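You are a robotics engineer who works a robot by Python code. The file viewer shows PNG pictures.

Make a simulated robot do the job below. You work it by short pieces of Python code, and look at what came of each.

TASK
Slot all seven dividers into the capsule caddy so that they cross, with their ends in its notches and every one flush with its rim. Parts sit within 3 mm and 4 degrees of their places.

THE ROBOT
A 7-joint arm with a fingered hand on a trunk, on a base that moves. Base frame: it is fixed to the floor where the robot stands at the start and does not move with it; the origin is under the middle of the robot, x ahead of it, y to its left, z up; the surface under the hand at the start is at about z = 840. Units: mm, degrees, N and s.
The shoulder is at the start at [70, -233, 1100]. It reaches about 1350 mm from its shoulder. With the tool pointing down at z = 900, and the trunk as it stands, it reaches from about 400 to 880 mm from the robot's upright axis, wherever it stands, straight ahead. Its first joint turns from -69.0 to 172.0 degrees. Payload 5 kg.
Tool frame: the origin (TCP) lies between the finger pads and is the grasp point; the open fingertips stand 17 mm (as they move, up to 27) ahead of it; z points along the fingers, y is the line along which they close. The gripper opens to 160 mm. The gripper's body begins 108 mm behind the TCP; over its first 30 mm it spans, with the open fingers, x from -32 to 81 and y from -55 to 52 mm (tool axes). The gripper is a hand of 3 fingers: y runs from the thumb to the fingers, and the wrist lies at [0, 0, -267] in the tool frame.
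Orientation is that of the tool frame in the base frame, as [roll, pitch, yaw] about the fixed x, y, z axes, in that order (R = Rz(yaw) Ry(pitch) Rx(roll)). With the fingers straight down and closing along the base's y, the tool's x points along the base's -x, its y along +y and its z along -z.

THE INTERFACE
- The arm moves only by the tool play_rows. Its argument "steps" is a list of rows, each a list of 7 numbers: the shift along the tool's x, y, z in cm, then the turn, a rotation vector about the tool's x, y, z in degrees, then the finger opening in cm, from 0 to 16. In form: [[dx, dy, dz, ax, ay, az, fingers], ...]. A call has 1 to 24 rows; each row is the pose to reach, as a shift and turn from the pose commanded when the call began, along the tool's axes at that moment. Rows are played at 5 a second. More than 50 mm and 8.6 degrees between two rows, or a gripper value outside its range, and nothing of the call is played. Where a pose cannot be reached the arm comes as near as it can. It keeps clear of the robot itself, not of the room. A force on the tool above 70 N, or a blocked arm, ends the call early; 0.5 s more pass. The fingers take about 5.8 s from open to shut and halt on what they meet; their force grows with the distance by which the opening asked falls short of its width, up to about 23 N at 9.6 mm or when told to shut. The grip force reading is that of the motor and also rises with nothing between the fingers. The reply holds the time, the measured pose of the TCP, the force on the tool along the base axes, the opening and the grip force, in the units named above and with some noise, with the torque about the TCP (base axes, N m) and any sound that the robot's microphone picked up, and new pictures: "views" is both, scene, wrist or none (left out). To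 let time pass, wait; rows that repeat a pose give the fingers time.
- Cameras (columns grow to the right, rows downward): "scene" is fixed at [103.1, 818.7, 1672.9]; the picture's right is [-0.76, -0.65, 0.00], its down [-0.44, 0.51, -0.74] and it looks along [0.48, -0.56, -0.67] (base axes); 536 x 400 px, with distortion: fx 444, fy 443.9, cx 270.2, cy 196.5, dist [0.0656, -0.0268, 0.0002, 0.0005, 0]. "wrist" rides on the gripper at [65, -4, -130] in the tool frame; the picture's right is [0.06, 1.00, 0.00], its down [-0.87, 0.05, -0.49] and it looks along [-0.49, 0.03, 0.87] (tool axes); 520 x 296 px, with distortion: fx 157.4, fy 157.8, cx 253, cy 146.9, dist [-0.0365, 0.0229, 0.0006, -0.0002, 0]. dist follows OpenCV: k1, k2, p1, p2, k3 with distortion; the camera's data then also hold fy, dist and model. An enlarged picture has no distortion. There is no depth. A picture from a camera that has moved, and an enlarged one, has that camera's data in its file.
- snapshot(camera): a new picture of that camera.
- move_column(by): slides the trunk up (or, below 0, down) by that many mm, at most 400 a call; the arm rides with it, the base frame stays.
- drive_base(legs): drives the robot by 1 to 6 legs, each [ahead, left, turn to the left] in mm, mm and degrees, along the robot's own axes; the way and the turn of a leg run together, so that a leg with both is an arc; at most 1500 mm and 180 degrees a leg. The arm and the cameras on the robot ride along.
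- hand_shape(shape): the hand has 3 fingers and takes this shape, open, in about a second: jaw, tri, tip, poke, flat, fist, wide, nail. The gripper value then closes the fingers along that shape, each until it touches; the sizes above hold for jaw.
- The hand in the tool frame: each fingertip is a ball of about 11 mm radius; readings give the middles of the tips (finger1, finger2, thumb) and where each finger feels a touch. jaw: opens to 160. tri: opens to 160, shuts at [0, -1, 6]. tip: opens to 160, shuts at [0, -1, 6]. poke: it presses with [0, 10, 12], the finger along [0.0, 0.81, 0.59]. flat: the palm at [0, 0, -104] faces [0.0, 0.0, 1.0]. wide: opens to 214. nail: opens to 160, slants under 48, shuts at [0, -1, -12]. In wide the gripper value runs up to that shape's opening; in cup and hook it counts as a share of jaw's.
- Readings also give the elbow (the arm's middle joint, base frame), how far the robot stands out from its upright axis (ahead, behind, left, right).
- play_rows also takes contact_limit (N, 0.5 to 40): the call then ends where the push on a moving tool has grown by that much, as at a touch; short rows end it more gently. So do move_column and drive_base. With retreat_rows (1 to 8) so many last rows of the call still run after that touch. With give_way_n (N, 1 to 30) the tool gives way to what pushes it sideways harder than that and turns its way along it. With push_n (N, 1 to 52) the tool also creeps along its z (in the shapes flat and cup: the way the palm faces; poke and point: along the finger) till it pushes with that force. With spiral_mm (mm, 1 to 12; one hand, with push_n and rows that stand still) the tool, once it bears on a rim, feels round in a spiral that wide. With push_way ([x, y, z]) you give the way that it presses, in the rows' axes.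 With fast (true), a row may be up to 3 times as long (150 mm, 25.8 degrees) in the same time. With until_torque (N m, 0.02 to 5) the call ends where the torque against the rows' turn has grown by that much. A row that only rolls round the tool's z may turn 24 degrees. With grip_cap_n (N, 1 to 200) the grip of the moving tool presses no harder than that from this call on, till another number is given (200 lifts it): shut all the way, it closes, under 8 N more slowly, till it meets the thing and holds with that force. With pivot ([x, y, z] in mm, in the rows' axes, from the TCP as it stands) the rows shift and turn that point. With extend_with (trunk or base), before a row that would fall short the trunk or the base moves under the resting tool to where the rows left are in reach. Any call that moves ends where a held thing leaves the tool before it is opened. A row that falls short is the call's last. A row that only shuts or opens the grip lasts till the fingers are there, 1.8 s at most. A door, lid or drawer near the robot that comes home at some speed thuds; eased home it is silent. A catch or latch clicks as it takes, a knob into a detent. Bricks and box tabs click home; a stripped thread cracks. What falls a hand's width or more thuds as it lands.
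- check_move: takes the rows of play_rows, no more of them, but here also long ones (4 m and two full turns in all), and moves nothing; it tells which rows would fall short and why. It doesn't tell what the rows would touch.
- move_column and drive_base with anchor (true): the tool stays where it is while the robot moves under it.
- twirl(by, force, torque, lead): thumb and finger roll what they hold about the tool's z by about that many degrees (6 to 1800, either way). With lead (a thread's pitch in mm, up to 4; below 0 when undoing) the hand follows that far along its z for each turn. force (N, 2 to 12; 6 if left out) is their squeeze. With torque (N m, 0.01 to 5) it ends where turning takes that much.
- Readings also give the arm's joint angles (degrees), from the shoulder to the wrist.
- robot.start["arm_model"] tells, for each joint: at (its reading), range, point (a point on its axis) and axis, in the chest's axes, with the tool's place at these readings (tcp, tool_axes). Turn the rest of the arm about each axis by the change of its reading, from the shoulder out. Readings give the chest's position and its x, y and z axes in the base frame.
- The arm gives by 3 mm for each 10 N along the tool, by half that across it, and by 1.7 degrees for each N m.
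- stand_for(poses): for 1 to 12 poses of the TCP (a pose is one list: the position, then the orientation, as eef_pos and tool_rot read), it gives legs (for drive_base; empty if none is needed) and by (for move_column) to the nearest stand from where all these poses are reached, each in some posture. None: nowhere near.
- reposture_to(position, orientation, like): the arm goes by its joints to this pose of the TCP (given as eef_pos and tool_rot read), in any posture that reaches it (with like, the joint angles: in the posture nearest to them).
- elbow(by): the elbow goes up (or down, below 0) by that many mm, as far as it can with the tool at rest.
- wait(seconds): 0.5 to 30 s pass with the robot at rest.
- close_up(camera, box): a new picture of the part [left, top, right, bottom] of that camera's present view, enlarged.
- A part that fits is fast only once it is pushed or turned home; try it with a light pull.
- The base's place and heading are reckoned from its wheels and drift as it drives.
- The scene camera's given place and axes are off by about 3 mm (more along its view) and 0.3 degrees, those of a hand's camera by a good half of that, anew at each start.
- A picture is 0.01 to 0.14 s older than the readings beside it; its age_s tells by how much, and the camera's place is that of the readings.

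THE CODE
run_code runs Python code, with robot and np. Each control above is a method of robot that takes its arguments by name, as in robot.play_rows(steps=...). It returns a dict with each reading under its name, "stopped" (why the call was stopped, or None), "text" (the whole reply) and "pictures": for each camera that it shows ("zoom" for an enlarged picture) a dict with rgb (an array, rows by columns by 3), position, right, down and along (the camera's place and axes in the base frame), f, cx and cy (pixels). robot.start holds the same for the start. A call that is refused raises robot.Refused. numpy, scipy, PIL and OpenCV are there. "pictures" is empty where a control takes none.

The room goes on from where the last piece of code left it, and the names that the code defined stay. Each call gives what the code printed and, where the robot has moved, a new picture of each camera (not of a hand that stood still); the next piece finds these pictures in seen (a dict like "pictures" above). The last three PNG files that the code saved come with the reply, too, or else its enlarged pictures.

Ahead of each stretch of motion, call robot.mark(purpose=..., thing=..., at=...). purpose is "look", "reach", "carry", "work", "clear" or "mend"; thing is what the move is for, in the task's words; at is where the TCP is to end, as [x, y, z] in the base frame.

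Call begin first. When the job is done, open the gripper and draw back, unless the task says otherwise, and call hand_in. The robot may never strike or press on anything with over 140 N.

Request:
begin()

```text
The code runs in /workdir/runs/start0.
clock: 0.0
eef_pos: [676.0, 156.1, 1127.6]
tool_rot: [179.9, -0.1, -179.9]
contact_force: [-0.2, 0.4, 0.0]
moment: [0.02, -0.03, -0.02]
gripper_width: 160.1
grip_force: 0.1
shape: jaw
fingertips: [[14.0, 89.7, 7.2], [-14.3, 90.2, 6.5], [0.0, -92.1, 5.9]]
joint angles: [132.6, 4.7, -101.8, 88.8, -83.7, 42.3, 81.9]
elbow: [491.4, -243.9, 1474.4]
trunk travel left (down, up): [-490.0, 450.0]
robot x, y, heading: [-1.4, -0.5, -0.1]
stands out: [735.0, 280.0, 280.0, 322.0]
chest position: [4.7, -1.0, 1099.6]
chest axes: [[1.0, 0.0, -0.0043], [0.0, 1.0, 0.0013], [0.0043, -0.0013, 1.0]]
at 0 s; pictures: scene, wrist
```

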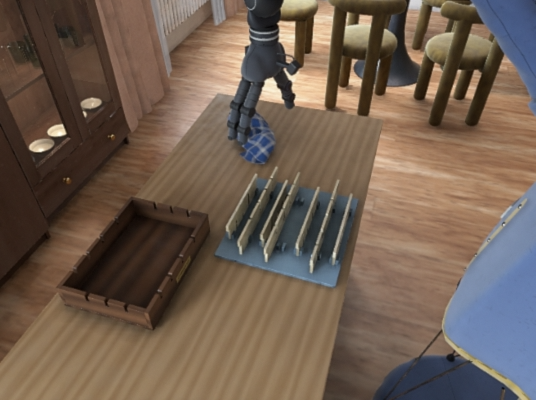

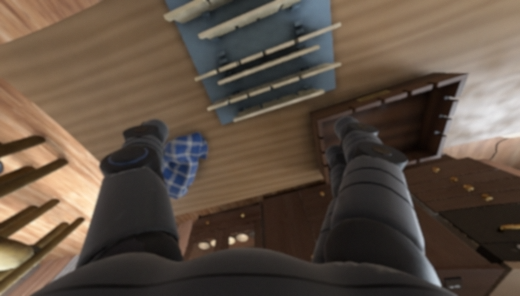

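```python
from PIL import Image
print(robot.start.keys())
print(robot.start['arm_model'])
for k,v in robot.start['pictures'].items():
    print(k,{a:b for a,b in v.items() if a!='rgb'})
r1=robot.close_up(camera='scene',box=[205,155,375,295])
r2=robot.close_up(camera='scene',box=[50,185,225,335])
for r in (r1,r2):
    print(r['text']); print({a:(b if a!='rgb' else b.shape) for a,b in r['pictures']['zoom'].items()})
```

```text
dict_keys(['stopped', 'text', 'clock', 'eef_pos', 'tool_rot', 'contact_force', 'moment', 'gripper_width', 'grip_force', 'shape', 'fingertips', 'joint angles', 'elbow', 'trunk travel left (down, up)', 'robot x, y, heading', 'stands out', 'chest position', 'chest axes', 'pictures', 'arm_model'])
{'at': [132.55, 4.72, -101.75, 88.76, -83.68, 42.33, 81.94], 'range': [[-66.0, 170.0], [-23.0, 147.0], [-147.0, 147.0], [2.0, 144.0], [-84.0, 84.0], [-115.0, 115.0], [-172.0, 172.0]], 'point': [[65.3, -143.8, 1.0], [65.3, -231.8, 1.1], [188.5, -245.5, 115.2], [483.4, -240.7, 377.8], [601.2, 168.4, 368.9], [664.6, 159.4, 299.8], [665.0, 159.3, 244.8]], 'axis': [[0.0, -1.0, 0.0013], [0.6794, -0.001, -0.7337], [0.7313, -0.0814, 0.6772], [-0.6529, 0.204, 0.7295], [0.7268, -0.1025, 0.6792], [0.1401, 0.9901, -0.0006], [0.0076, -0.0016, -1.0]], 'slides': [False, False, False, False, False, False, False], 'tcp': [666.6, 159.0, 33.0], 'tool_axes': [[-1.0, -0.0001, -0.0076], [0.0, 1.0, -0.0016], [0.0076, -0.0016, -1.0]]}
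scene {'position': array([ 103.1,  818.7, 1672.9]), 'right': array([-0.7626, -0.6469,  0.    ]), 'down': array([-0.4358,  0.5137, -0.739 ]), 'along': array([ 0.4781, -0.5635, -0.6737]), 'f': 444.0, 'cx': 270.2, 'cy': 196.5, 'fy': 443.9, 'dist': array([ 0.0656, -0.0268,  0.0002,  0.0005,  0.    ]), 'model': 'radial', 'age_s': 0.063}
wrist {'position': array([ 611. ,  151.4, 1256.9]), 'right': array([-6.100e-02,  9.982e-01,  4.000e-04]), 'down': array([0.8702, 0.0531, 0.4898]), 'along': array([ 0.4889,  0.0302, -0.8719]), 'f': 157.4, 'cx': 253.0, 'cy': 146.9, 'fy': 157.8, 'dist': array([-0.0365,  0.0229,  0.0006, -0.0002,  0.    ]), 'model': 'radial', 'age_s': 0.038}
2.83 times; it has an f, cx and cy of its own
{'position': array([ 103.1,  818.7, 1672.9]), 'right': array([-0.7626, -0.6469,  0.    ]), 'down': array([-0.4358,  0.5137, -0.739 ]), 'along': array([ 0.4781, -0.5635, -0.6737]), 'f': 1257.7, 'cx': 212.3, 'cy': 117.4, 'age_s': 0.063, 'rgb': (396, 536, 3)}
2.65 times; it has an f, cx and cy of its own
{'position': array([ 103.1,  818.7, 1672.9]), 'right': array([-0.7626, -0.6469,  0.    ]), 'down': array([-0.4358,  0.5137, -0.739 ]), 'along': array([ 0.4781, -0.5635, -0.6737]), 'f': 1177.9, 'cx': 615.7, 'cy': 30.4, 'age_s': 0.063, 'rgb': (396, 536, 3)}
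at 0 s; pictures: 002_zoom.png, 003_zoom.png
```

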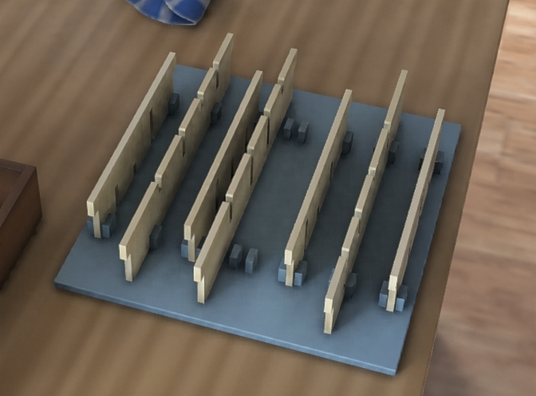

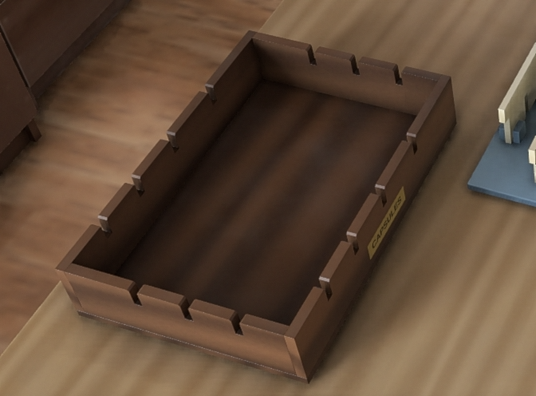

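```python
import pickle
Z={}
def zoom(name,cam,box,scale=2,save=True):
    r=robot.close_up(camera=cam,box=box)
    p=r['pictures']['zoom']; Z[name]=p
    im=Image.fromarray(p['rgb'])
    if save: im.resize((im.width*scale,im.height*scale),Image.BICUBIC).save(name+'.png')
    print(name,r['text'],p['rgb'].shape,p['f'],p['cx'],p['cy'])
    return p
zoom('s1','scene',[215,205,304,272])
zoom('s2','scene',[240,160,329,227])
zoom('s3','scene',[280,215,369,282])
```

```text
s1 5.91 times; it has an f, cx and cy of its own (396, 536, 3) 2625.6 331.0 -50.2
s2 5.91 times; it has an f, cx and cy of its own (396, 536, 3) 2622.4 183.7 215.5
s3 5.91 times; it has an f, cx and cy of its own (396, 536, 3) 2625.6 -52.0 -109.0
at 0 s; pictures: s1.png, s2.png, s3.png
```

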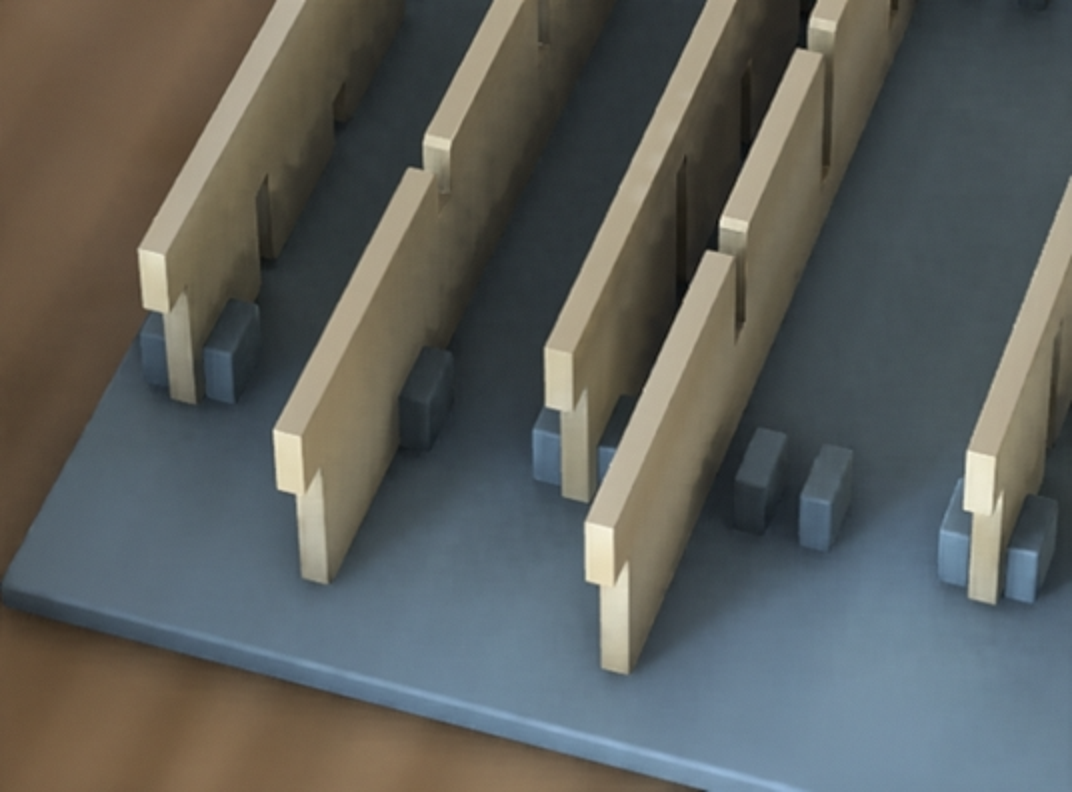

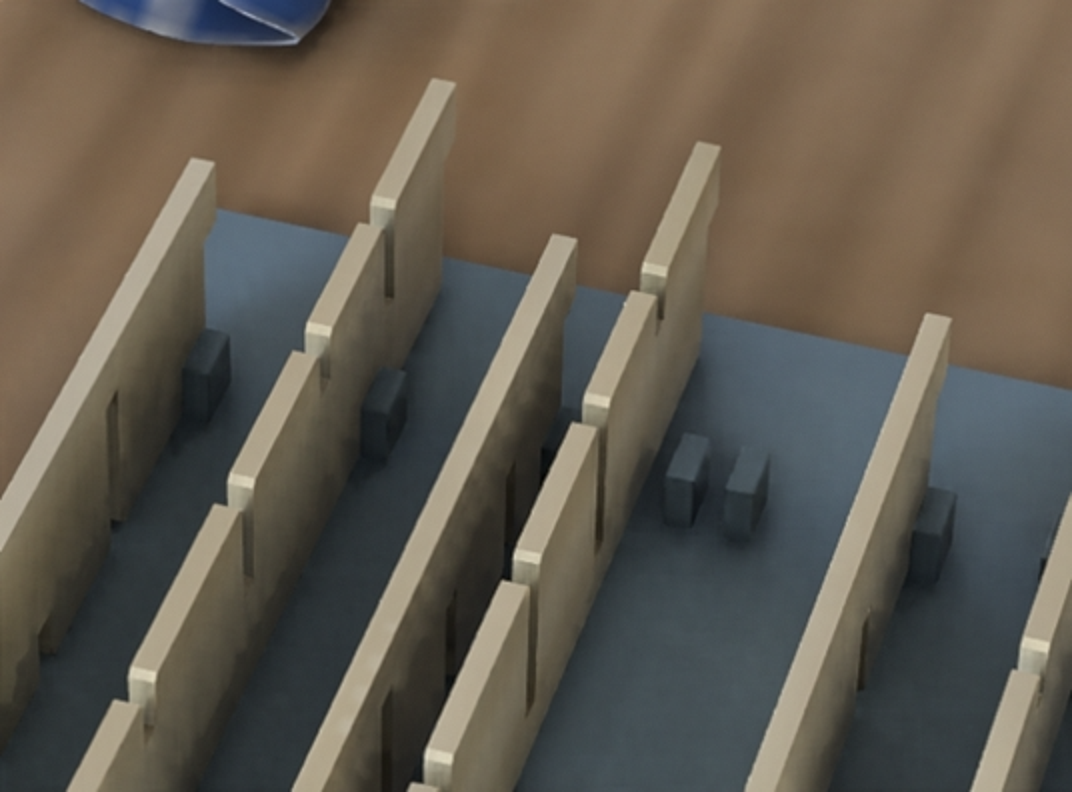

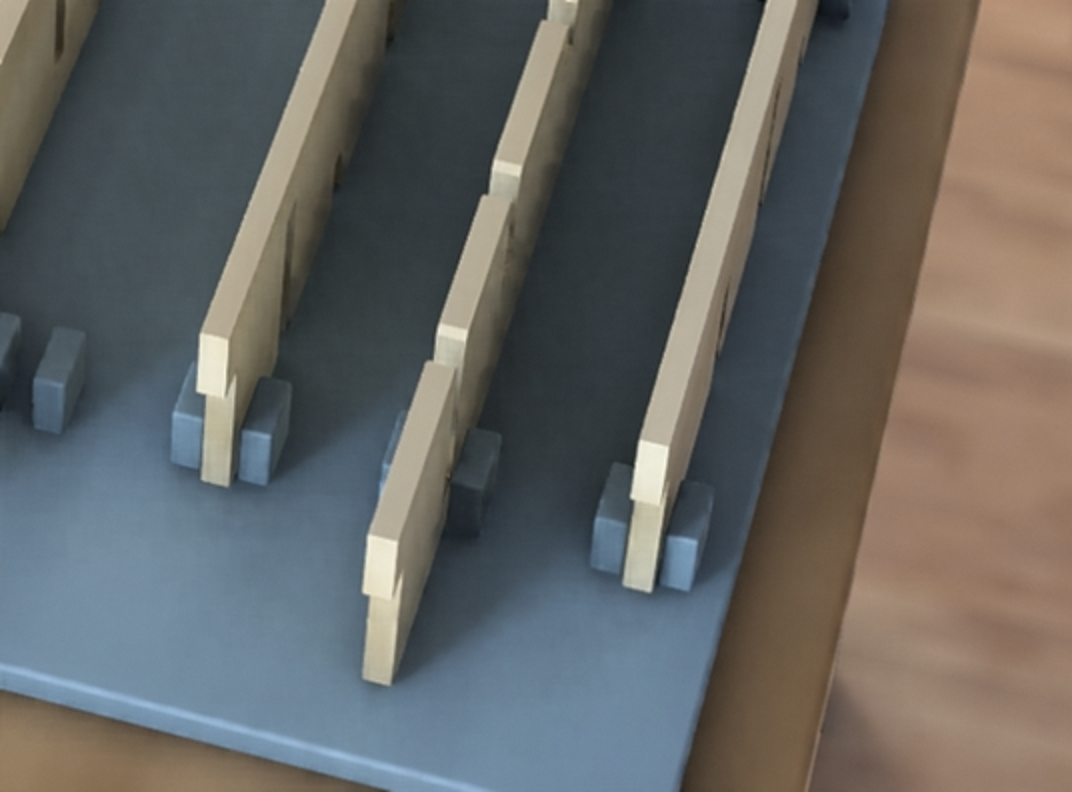

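```python
zoom('w1','wrist',[180,10,350,130])
zoom('w2','wrist',[155,0,330,90])
zoom('w3','wrist',[300,60,480,190])
```

```text
w1 2.42 times; it has an f, cx and cy of its own (295, 520, 3) 381.3 230.3 336.1
w2 2.93 times; it has an f, cx and cy of its own (295, 520, 3) 460.6 291.0 449.0
w3 2.25 times; it has an f, cx and cy of its own (295, 520, 3) 353.5 -43.4 197.5
at 0 s; pictures: w1.png, w2.png, w3.png
```

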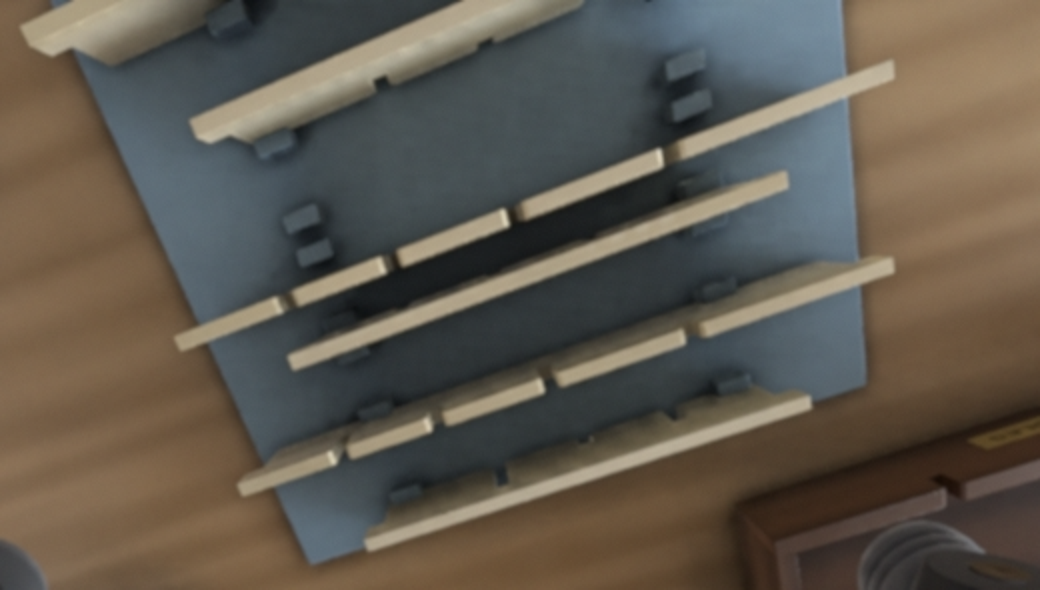

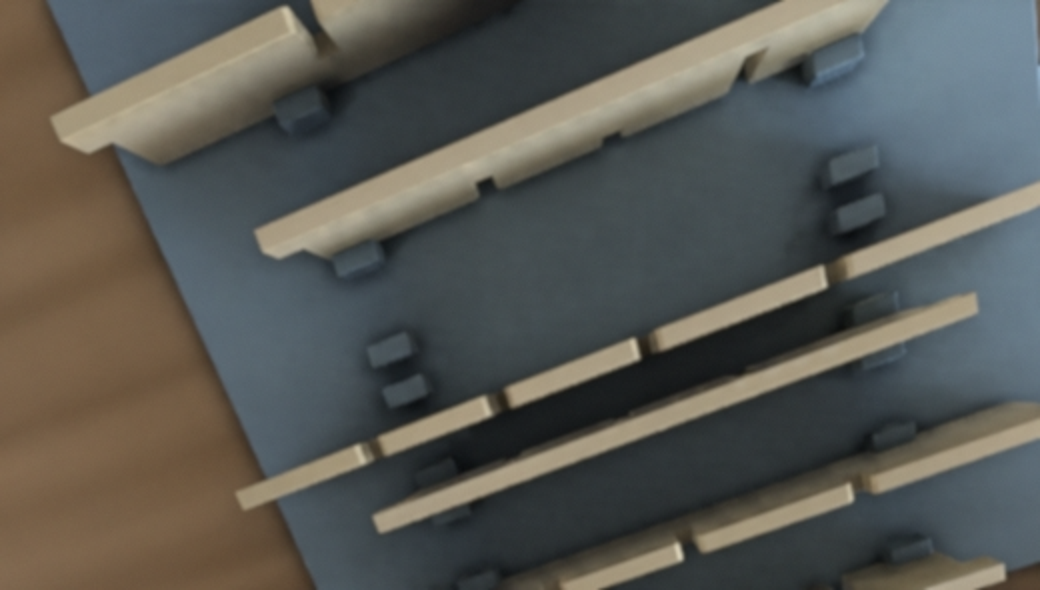

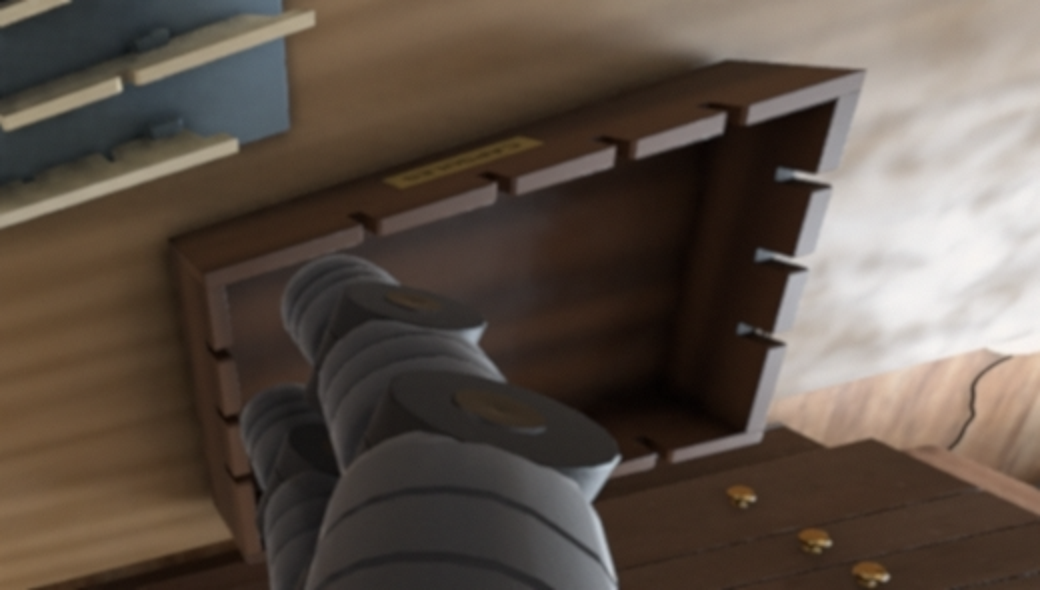

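```python
lib=r'''
import numpy as np, cv2, pickle
from PIL import Image, ImageDraw
from scipy.spatial.transform import Rotation as Rot
from scipy.optimize import least_squares
def camR(p):
    R=np.array([p['right'],p['down'],p['along']],float)
    u,s,vt=np.linalg.svd(R); return u@vt
def proj(p,X):
    X=np.asarray(X,float); Y=(X-p['position'])@camR(p).T
    x=Y[...,0]/Y[...,2]; y=Y[...,1]/Y[...,2]
    if 'dist' in p:
        k1,k2,p1,p2,k3=p['dist']; r2=x*x+y*y; g=1+k1*r2+k2*r2**2+k3*r2**3
        x,y=x*g+2*p1*x*y+p2*(r2+2*x*x), y*g+p1*(r2+2*y*y)+2*p2*x*y
    return np.stack([p['f']*x+p['cx'],p.get('fy',p['f'])*y+p['cy']],-1)
def ray(p,uv):
    uv=np.asarray(uv,float)
    if 'dist' in p:
        K=np.array([[p['f'],0,p['cx']],[0,p['fy'],p['cy']],[0,0,1]])
        n=cv2.undistortPoints(uv.reshape(-1,1,2),K,np.array(p['dist'])).reshape(uv.shape)
    else: n=(uv-[p['cx'],p['cy']])/p['f']
    d=np.concatenate([n,np.ones(n.shape[:-1]+(1,))],-1)@camR(p)
    return d/np.linalg.norm(d,axis=-1,keepdims=True)
def onz(p,uv,z):
    d=ray(p,uv); t=(z-p['position'][2])/d[...,2]; return p['position']+d*t[...,None]
def onplane(p,uv,P0,n):
    d=ray(p,uv); t=((np.array(P0)-p['position'])@n)/(d@n); return p['position']+d*np.asarray(t)[...,None]
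def tri(*obs):
    A=np.zeros((3,3));b=np.zeros(3)
    for p,uv in obs:
        d=ray(p,uv);M=np.eye(3)-np.outer(d,d);A+=M;b+=M@p['position']
    X=np.linalg.solve(A,b)
    e=[np.linalg.norm(np.cross(X-p['position'],ray(p,uv))) for p,uv in obs]
    return X,np.array(e)
def mosaic(robot,cam,box,zf=6.0):
    W,H=(536,400) if cam=='scene' else (520,296)
    tw,th=W/zf,H/zf
    nx=max(1,int(np.ceil((box[2]-box[0]-tw)/(tw*0.85)))+1); ny=max(1,int(np.ceil((box[3]-box[1]-th)/(th*0.85)))+1)
    T=[]
    for y in np.linspace(box[1],max(box[1],box[3]-th),ny):
        for x in np.linspace(box[0],max(box[0],box[2]-tw),nx):
            b=[int(round(x)),int(round(y)),min(W,int(round(x+tw))),min(H,int(round(y+th)))]
            T.append(robot.close_up(camera=cam,box=b)['pictures']['zoom'])
    return stitch(T,(444 if cam=='scene' else 157.4)*zf)
def stitch(T,f):
    x0=min(-t['cx']/t['f'] for t in T); x1=max((t['rgb'].shape[1]-1-t['cx'])/t['f'] for t in T)
    y0=min(-t['cy']/t['f'] for t in T); y1=max((t['rgb'].shape[0]-1-t['cy'])/t['f'] for t in T)
    cx=-np.floor(x0*f); cy=-np.floor(y0*f); w=int(x1*f+cx)+1; h=int(y1*f+cy)+1
    acc=np.zeros((h,w,3),np.float32); ww=np.zeros((h,w),np.float32)
    for t in T:
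        s=f/t['f']; M=np.array([[s,0,cx-s*t['cx']],[0,s,cy-s*t['cy']]])
        hh,wd=t['rgb'].shape[:2]
        wx=np.minimum(np.arange(wd),np.arange(wd)[::-1]); wy=np.minimum(np.arange(hh),np.arange(hh)[::-1])
        wt=(np.clip(wy-2,0,25)[:,None]*np.clip(wx-2,0,25)[None,:]).astype(np.float32)
        a=cv2.warpAffine(t['rgb'].astype(np.float32),M,(w,h),flags=cv2.INTER_CUBIC,borderMode=cv2.BORDER_REPLICATE)
        b=cv2.warpAffine(wt,M,(w,h)); acc+=a*b[...,None]; ww+=b
    rgb=np.clip(acc/np.maximum(ww,1e-6)[...,None],0,255).astype(np.uint8)
    out={k:np.mean([t[k] for t in T],0) for k in ('position','right','down','along')}
    out.update(rgb=rgb,f=f,cx=cx,cy=cy,n=len(T)); return out
def crop(p,box,scale,name,pts=None,lines=None,gamma=1.0,grid=0):
    x0,y0,x1,y1=[int(v) for v in box]
    a=p['rgb']
    if gamma!=1: a=(255*(a/255.)**gamma).astype(np.uint8)
    im=Image.fromarray(a).crop((x0,y0,x1,y1)); im=im.resize((int(im.width*scale),int(im.height*scale)),Image.BICUBIC)
    d=ImageDraw.Draw(im)
    T=lambda q:((q[0]-x0+0.5)*scale-0.5,(q[1]-y0+0.5)*scale-0.5)
    if grid:
        for x in range((x0//grid+1)*grid,x1,grid):
            u=T((x,0))[0]; d.line([u,0,u,8],fill=(255,255,0)); d.text((u+2,8),str(x),fill=(255,255,0))
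        for y in range((y0//grid+1)*grid,y1,grid):
            v=T((0,y))[1]; d.line([0,v,8,v],fill=(255,255,0)); d.text((10,v-5),str(y),fill=(255,255,0))
    if lines is not None:
        for L in lines: d.line([T(q) for q in L],fill=(255,0,0),width=1)
    if pts is not None:
        for q in pts:
            u,v=T(q); d.ellipse([u-2,v-2,u+2,v+2],outline=(0,255,0))
    if name: im.save(name)
    return im
def rectify(p,P0,ex,ey,xr,yr,res):
    xs=np.arange(xr[0],xr[1],res); ys=np.arange(yr[0],yr[1],res)
    X=np.array(P0)+xs[None,:,None]*np.array(ex)+ys[:,None,None]*np.array(ey)
    uv=proj(p,X).astype(np.float32)
    return cv2.remap(p['rgb'],uv[...,0],uv[...,1],cv2.INTER_CUBIC)
'''
open('lib.py','w').write(lib); exec(lib)
np.set_printoptions(precision=2,suppress=True,linewidth=160)
SR=mosaic(robot,'scene',[210,160,365,292])
SC=mosaic(robot,'scene',[52,192,215,332])
WR=mosaic(robot,'wrist',[158,0,350,130])
for n,p in (('SR',SR),('SC',SC),('WR',WR)):
    print(n,p['rgb'].shape,p['n'],p['cx'],p['cy'],p['position']); Image.fromarray(p['rgb']).save(n+'.png')
```

```text
SR (791, 940, 3) 6 367.0 219.0 [ 103.1  818.7 1672.9]
SC (835, 979, 3) 6 1302.0 27.0 [ 103.1  818.7 1672.9]
WR (793, 1181, 3) 9 585.0 894.0 [ 611.   151.4 1256.9]
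at 0 s; pictures: SR.png, SC.png, WR.png
```

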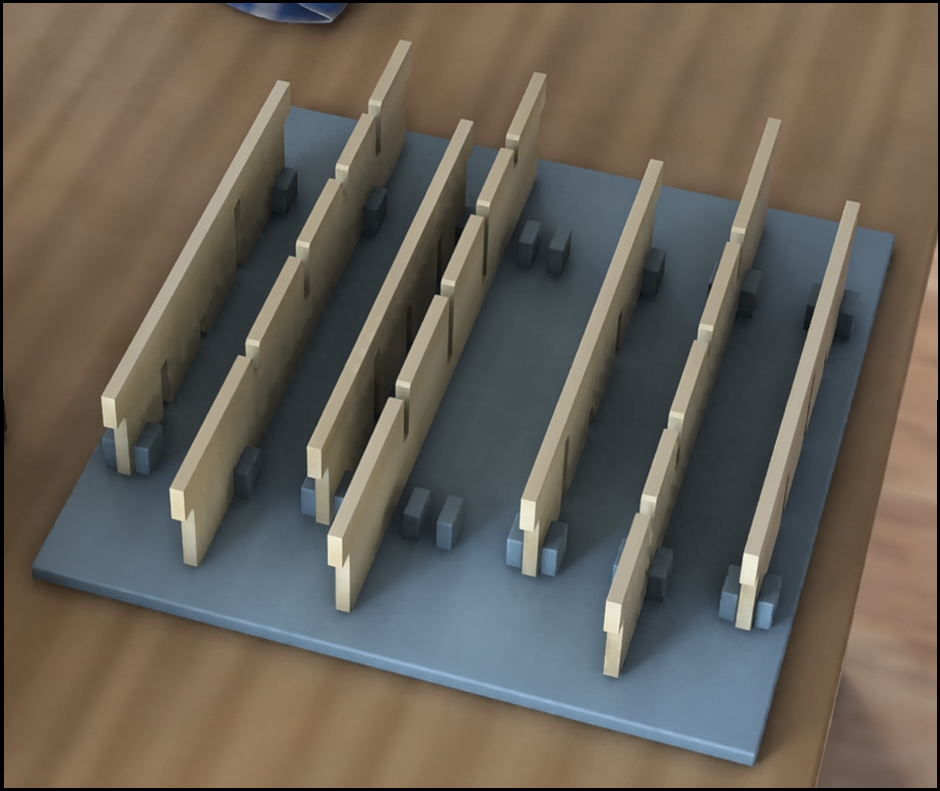

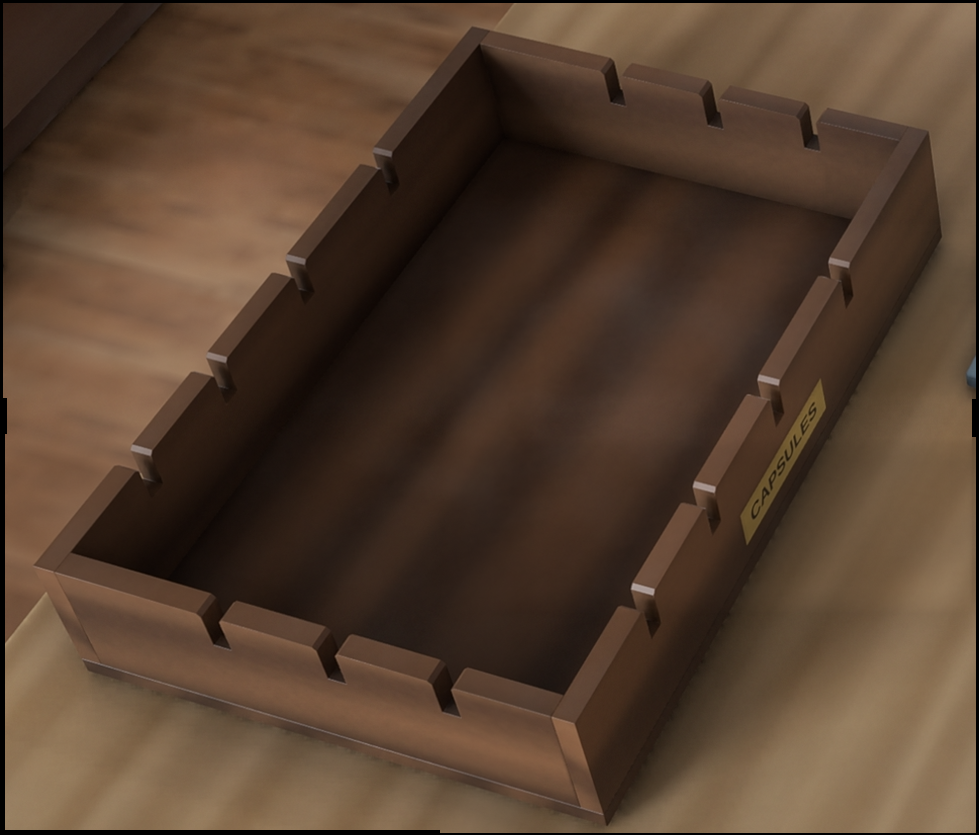

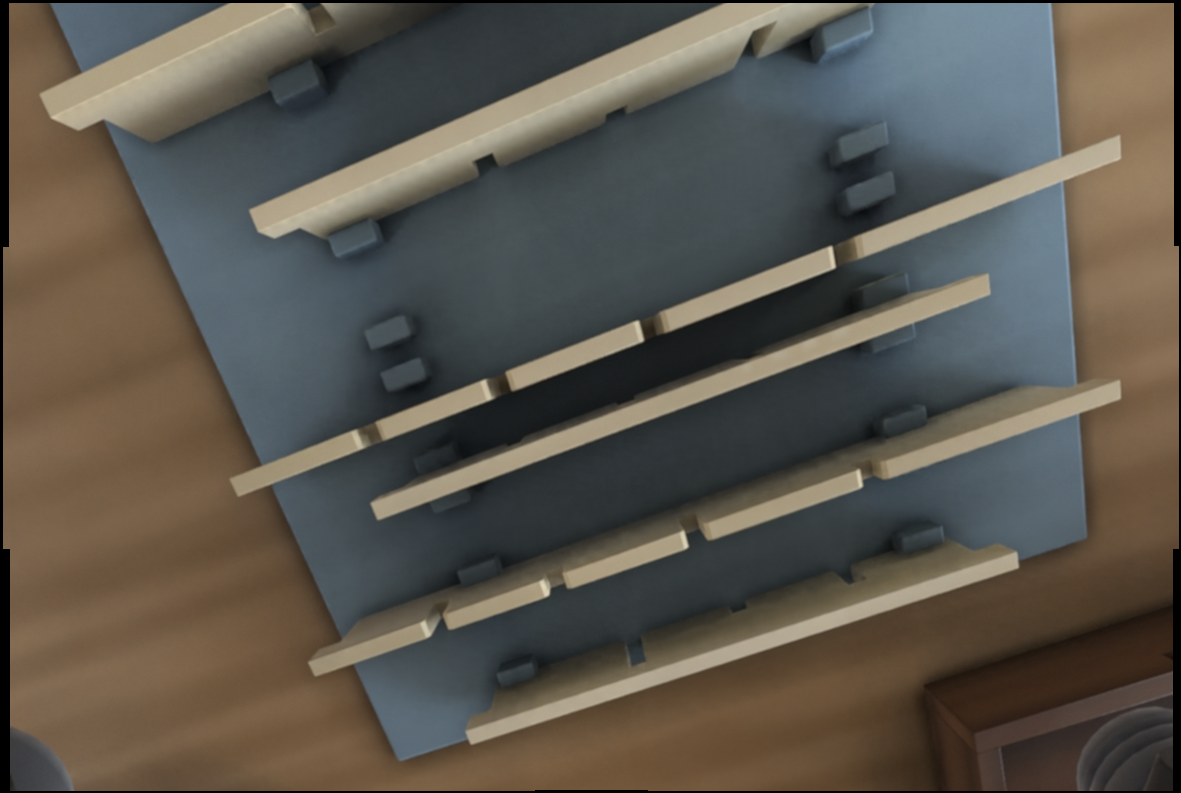

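```python
S={1:dict(n=[(102,398),(116,399)],f=[(277,81),(290,83)]),2:dict(n=[(170,488),(184,490)],f=[(400,41),(412,42)]),
3:dict(n=[(307,448),(321,450)],f=[(461,120),(474,122)]),4:dict(n=[(328,536),(342,538)],f=[(534,73),(547,74)]),
5:dict(n=[(520,500),(534,502)],f=[(650,160),(663,162)]),6:dict(n=[(606,602),(621,604)],f=[(768,119),(781,120)]),7:dict(n=[(743,554),(758,556)],f=[(846,201),(860,203)])}
Wp={1:dict(f=[(471,744),(466,730)],n=[(1018,567),(1017,551)]),2:dict(f=[(315,676),(309,662)],n=[(1120,397),(1120,380)]),
3:dict(f=[(378,520),(371,503)],n=[(990,293),(988,274)]),4:dict(f=[(238,497),(230,479)],n=[(1121,158),(1120,136)]),5:dict(f=[(259,231),(250,210)]),6:dict(f=[(52,117),(40,95)])}
for k in Wp:
    for e in Wp[k]:
        for i in (0,1):
            print(k,e,i,*tri((SR,S[k][e][i]),(WR,Wp[k][e][i])))
print('rack',tri((SR,(33,568)),(WR,(1086,538))))
```

```text
1 f 0 [753.18 113.8  885.36] [2.25 2.25]
1 f 1 [746.81 111.86 886.39] [2.23 2.23]
1 n 0 [668.11 316.73 891.95] [1.33 1.33]
1 n 1 [662.44 314.23 893.2 ] [1.4 1.4]
2 f 0 [729.14  51.9  884.25] [3.06 3.06]
2 f 1 [723.01  50.47 886.03] [3.02 3.02]
2 n 0 [611.58 335.16 893.92] [2.1 2.1]
2 n 1 [606.41 332.92 894.7 ] [1.88 1.88]
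3 f 0 [668.3   80.91 887.68] [3.42 3.42]
3 f 1 [662.48  78.79 888.4 ] [3.39 3.39]
3 n 0 [585.08 283.48 892.99] [2.57 2.57]
3 n 1 [579.93 281.14 893.58] [2.42 2.42]
4 f 0 [663.85  31.19 887.35] [4.06 4.06]
4 f 1 [657.65  29.62 889.14] [3.98 3.98]
4 n 0 [548.13 313.56 894.27] [2.41 2.41]
4 n 1 [543.05 311.2  894.87] [2.43 2.43]
5 f 0 [583.97  49.42 891.79] [4.72 4.72]
5 f 1 [578.61  47.26 892.25] [4.6 4.6]
6 f 0 [559.48  -8.27 893.35] [5.35 5.35]
6 f 1 [554.4  -10.65 893.95] [5.11 5.11]
rack (array([663.23, 367.32, 835.67]), array([1.14, 1.14]))
at 0 s; pictures: none, as the robot has not moved
```

```python
ZT=890
ims=[]
for k in S:
    n=onz(SR,S[k]['n'],ZT); f=onz(SR,S[k]['f'],ZT)
    d=n[1]-f[1]; L=np.linalg.norm(d); e=d/L
    print(k,'L',round(L,1),'c',(n.mean(0)+f.mean(0))/2,'ang',round(np.degrees(np.arctan2(e[1],e[0])),2),'t',np.linalg.norm(n[0]-n[1]).round(1))
    im=rectify(SR,(n[1]+f[1])/2,e,[0,0,-1],(-165,165),(-6,56),0.25)
    im=(255*(im/255.)**0.75).astype(np.uint8)
    im=Image.fromarray(im); dr=ImageDraw.Draw(im); dr.text((5,5),'D%d far(-y) left'%k,fill=(255,0,0))
    for x in range(-150,151,10): dr.line([(x+165)*4,0,(x+165)*4,10 if x%50 else 18],fill=(255,0,0))
    for y in range(0,51,10): dr.line([0,(y+6)*4,12,(y+6)*4],fill=(255,0,0))
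    ims.append(np.array(im))
Image.fromarray(np.vstack([ims[i] for i in (0,2,4,6)])).save('short.png')
Image.fromarray(np.vstack([ims[i] for i in (1,3,5)])).save('long.png')
```

```text
1 L 212.4 c [708.77 215.62 890.  ] ang 112.11 t 5.8
2 L 296.4 c [669.34 194.71 890.  ] ang 112.03 t 5.6
3 L 212.8 c [626.7  182.52 890.  ] ang 111.98 t 5.7
4 L 297.4 c [606.22 172.97 890.  ] ang 112.06 t 5.5
5 L 212.7 c [545.04 149.45 890.  ] ang 111.96 t 5.5
6 L 296.8 c [504.9  130.07 890.  ] ang 112.13 t 5.7
7 L 212.8 c [463.01 115.86 890.  ] ang 112.04 t 5.7
at 0 s; pictures: short.png, long.png
```

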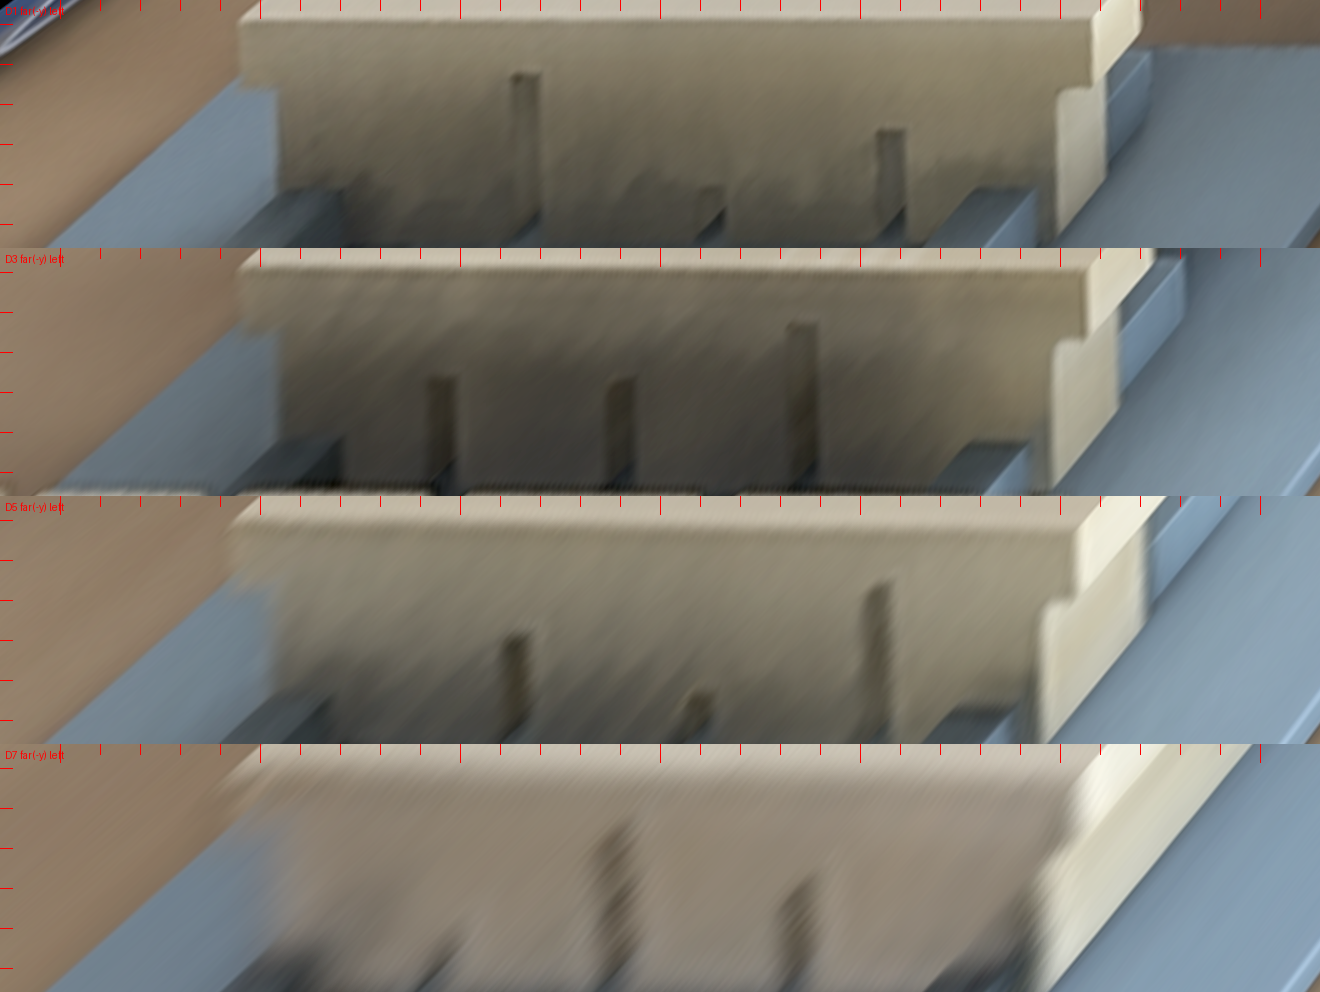

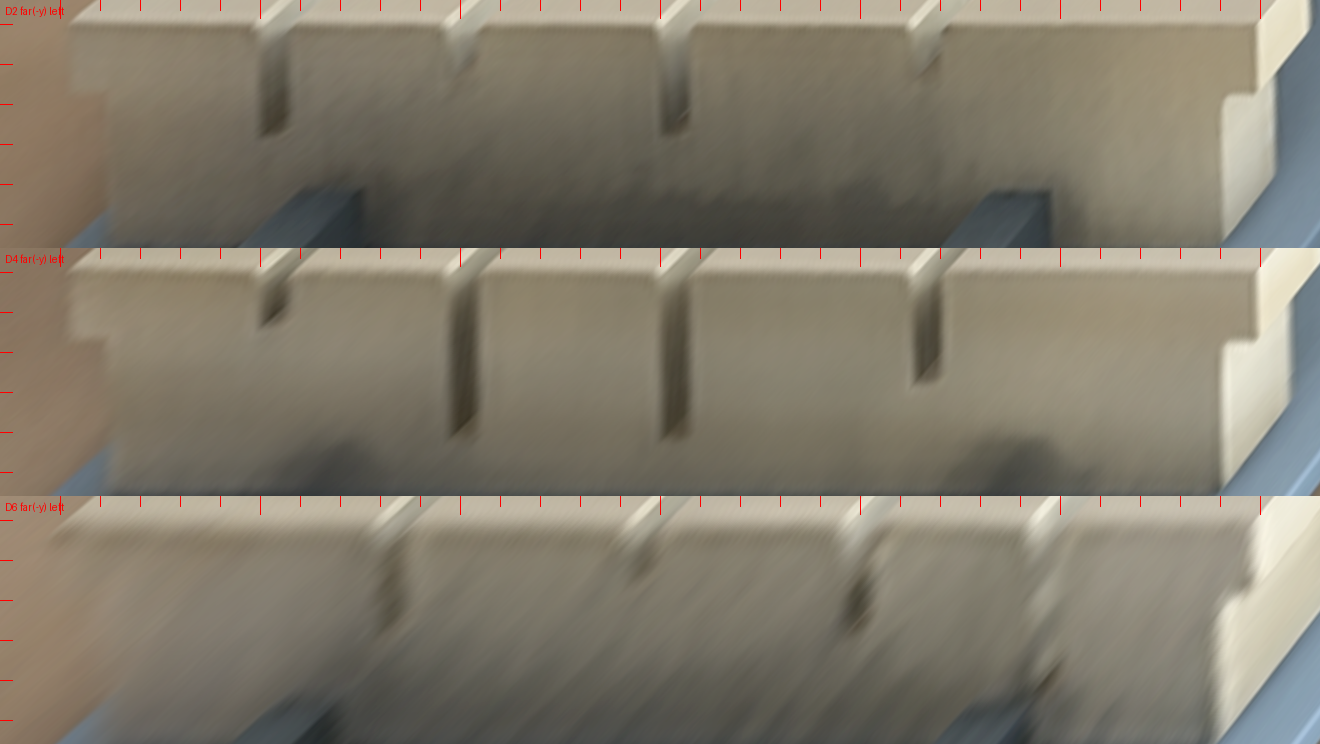

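```python
cs=np.array([(34,566),(474,27),(929,130),(576,724)])
for z in (885,890,895):
    C=onz(SC,cs,z); print(z,C[:,:2].ravel(),[np.linalg.norm(C[i]-C[(i+1)%4]).round(1) for i in range(4)])
C=onz(SC,cs,890); c0=C.mean(0); eu=(C[1]+C[2]-C[0]-C[3]); eu/=np.linalg.norm(eu); ev=np.cross(eu,[0,0,1.])
print(c0,eu,ev,np.degrees(np.arctan2(eu[1],eu[0])))
im=rectify(SC,c0,eu,ev,(-165,165),(-120,120),0.25); im=Image.fromarray((255*(im/255.)**0.6).astype(np.uint8)); dr=ImageDraw.Draw(im)
for x in range(-150,151,10): dr.line([(x+165)*4,0,(x+165)*4,10 if x%50 else 18],fill=(255,0,0))
for y in range(-110,111,10): dr.line([0,(y+120)*4,10 if y%50 else 18,(y+120)*4],fill=(255,0,0))
im.save('top.png')
print('bottom corner',onplane(SC,(607,824),C[3],eu),onplane(SC,(941,236),C[2],eu))
zoom('h1','scene',[205,50,325,150])
zoom('h2','wrist',[80,100,440,296])
```

```text
885 [823.68 673.53 939.43 394.78 740.37 310.35 622.78 588.95] [np.float64(301.8), np.float64(216.2), np.float64(302.4), np.float64(218.0)]
890 [819.11 674.45 934.12 397.47 736.33 313.58 619.48 590.41] [np.float64(299.9), np.float64(214.9), np.float64(300.5), np.float64(216.6)]
895 [814.53 675.37 928.82 400.16 732.28 316.8  616.18 591.87] [np.float64(298.0), np.float64(213.5), np.float64(298.6), np.float64(215.2)]
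[777.26 493.98 890.  ] [ 0.39 -0.92  0.  ] [-0.92 -0.39  0.  ] -67.28230208071135
bottom corner [620.14 590.69 826.58] [737.24 313.96 825.03]
h1 3.99 times; it has an f, cx and cy of its own (396, 536, 3) 1771.3 288.7 580.8
h2 1.44 times; it has an f, cx and cy of its own (295, 520, 3) 226.0 250.3 73.4
at 0 s; pictures: top.png, h1.png, h2.png
```

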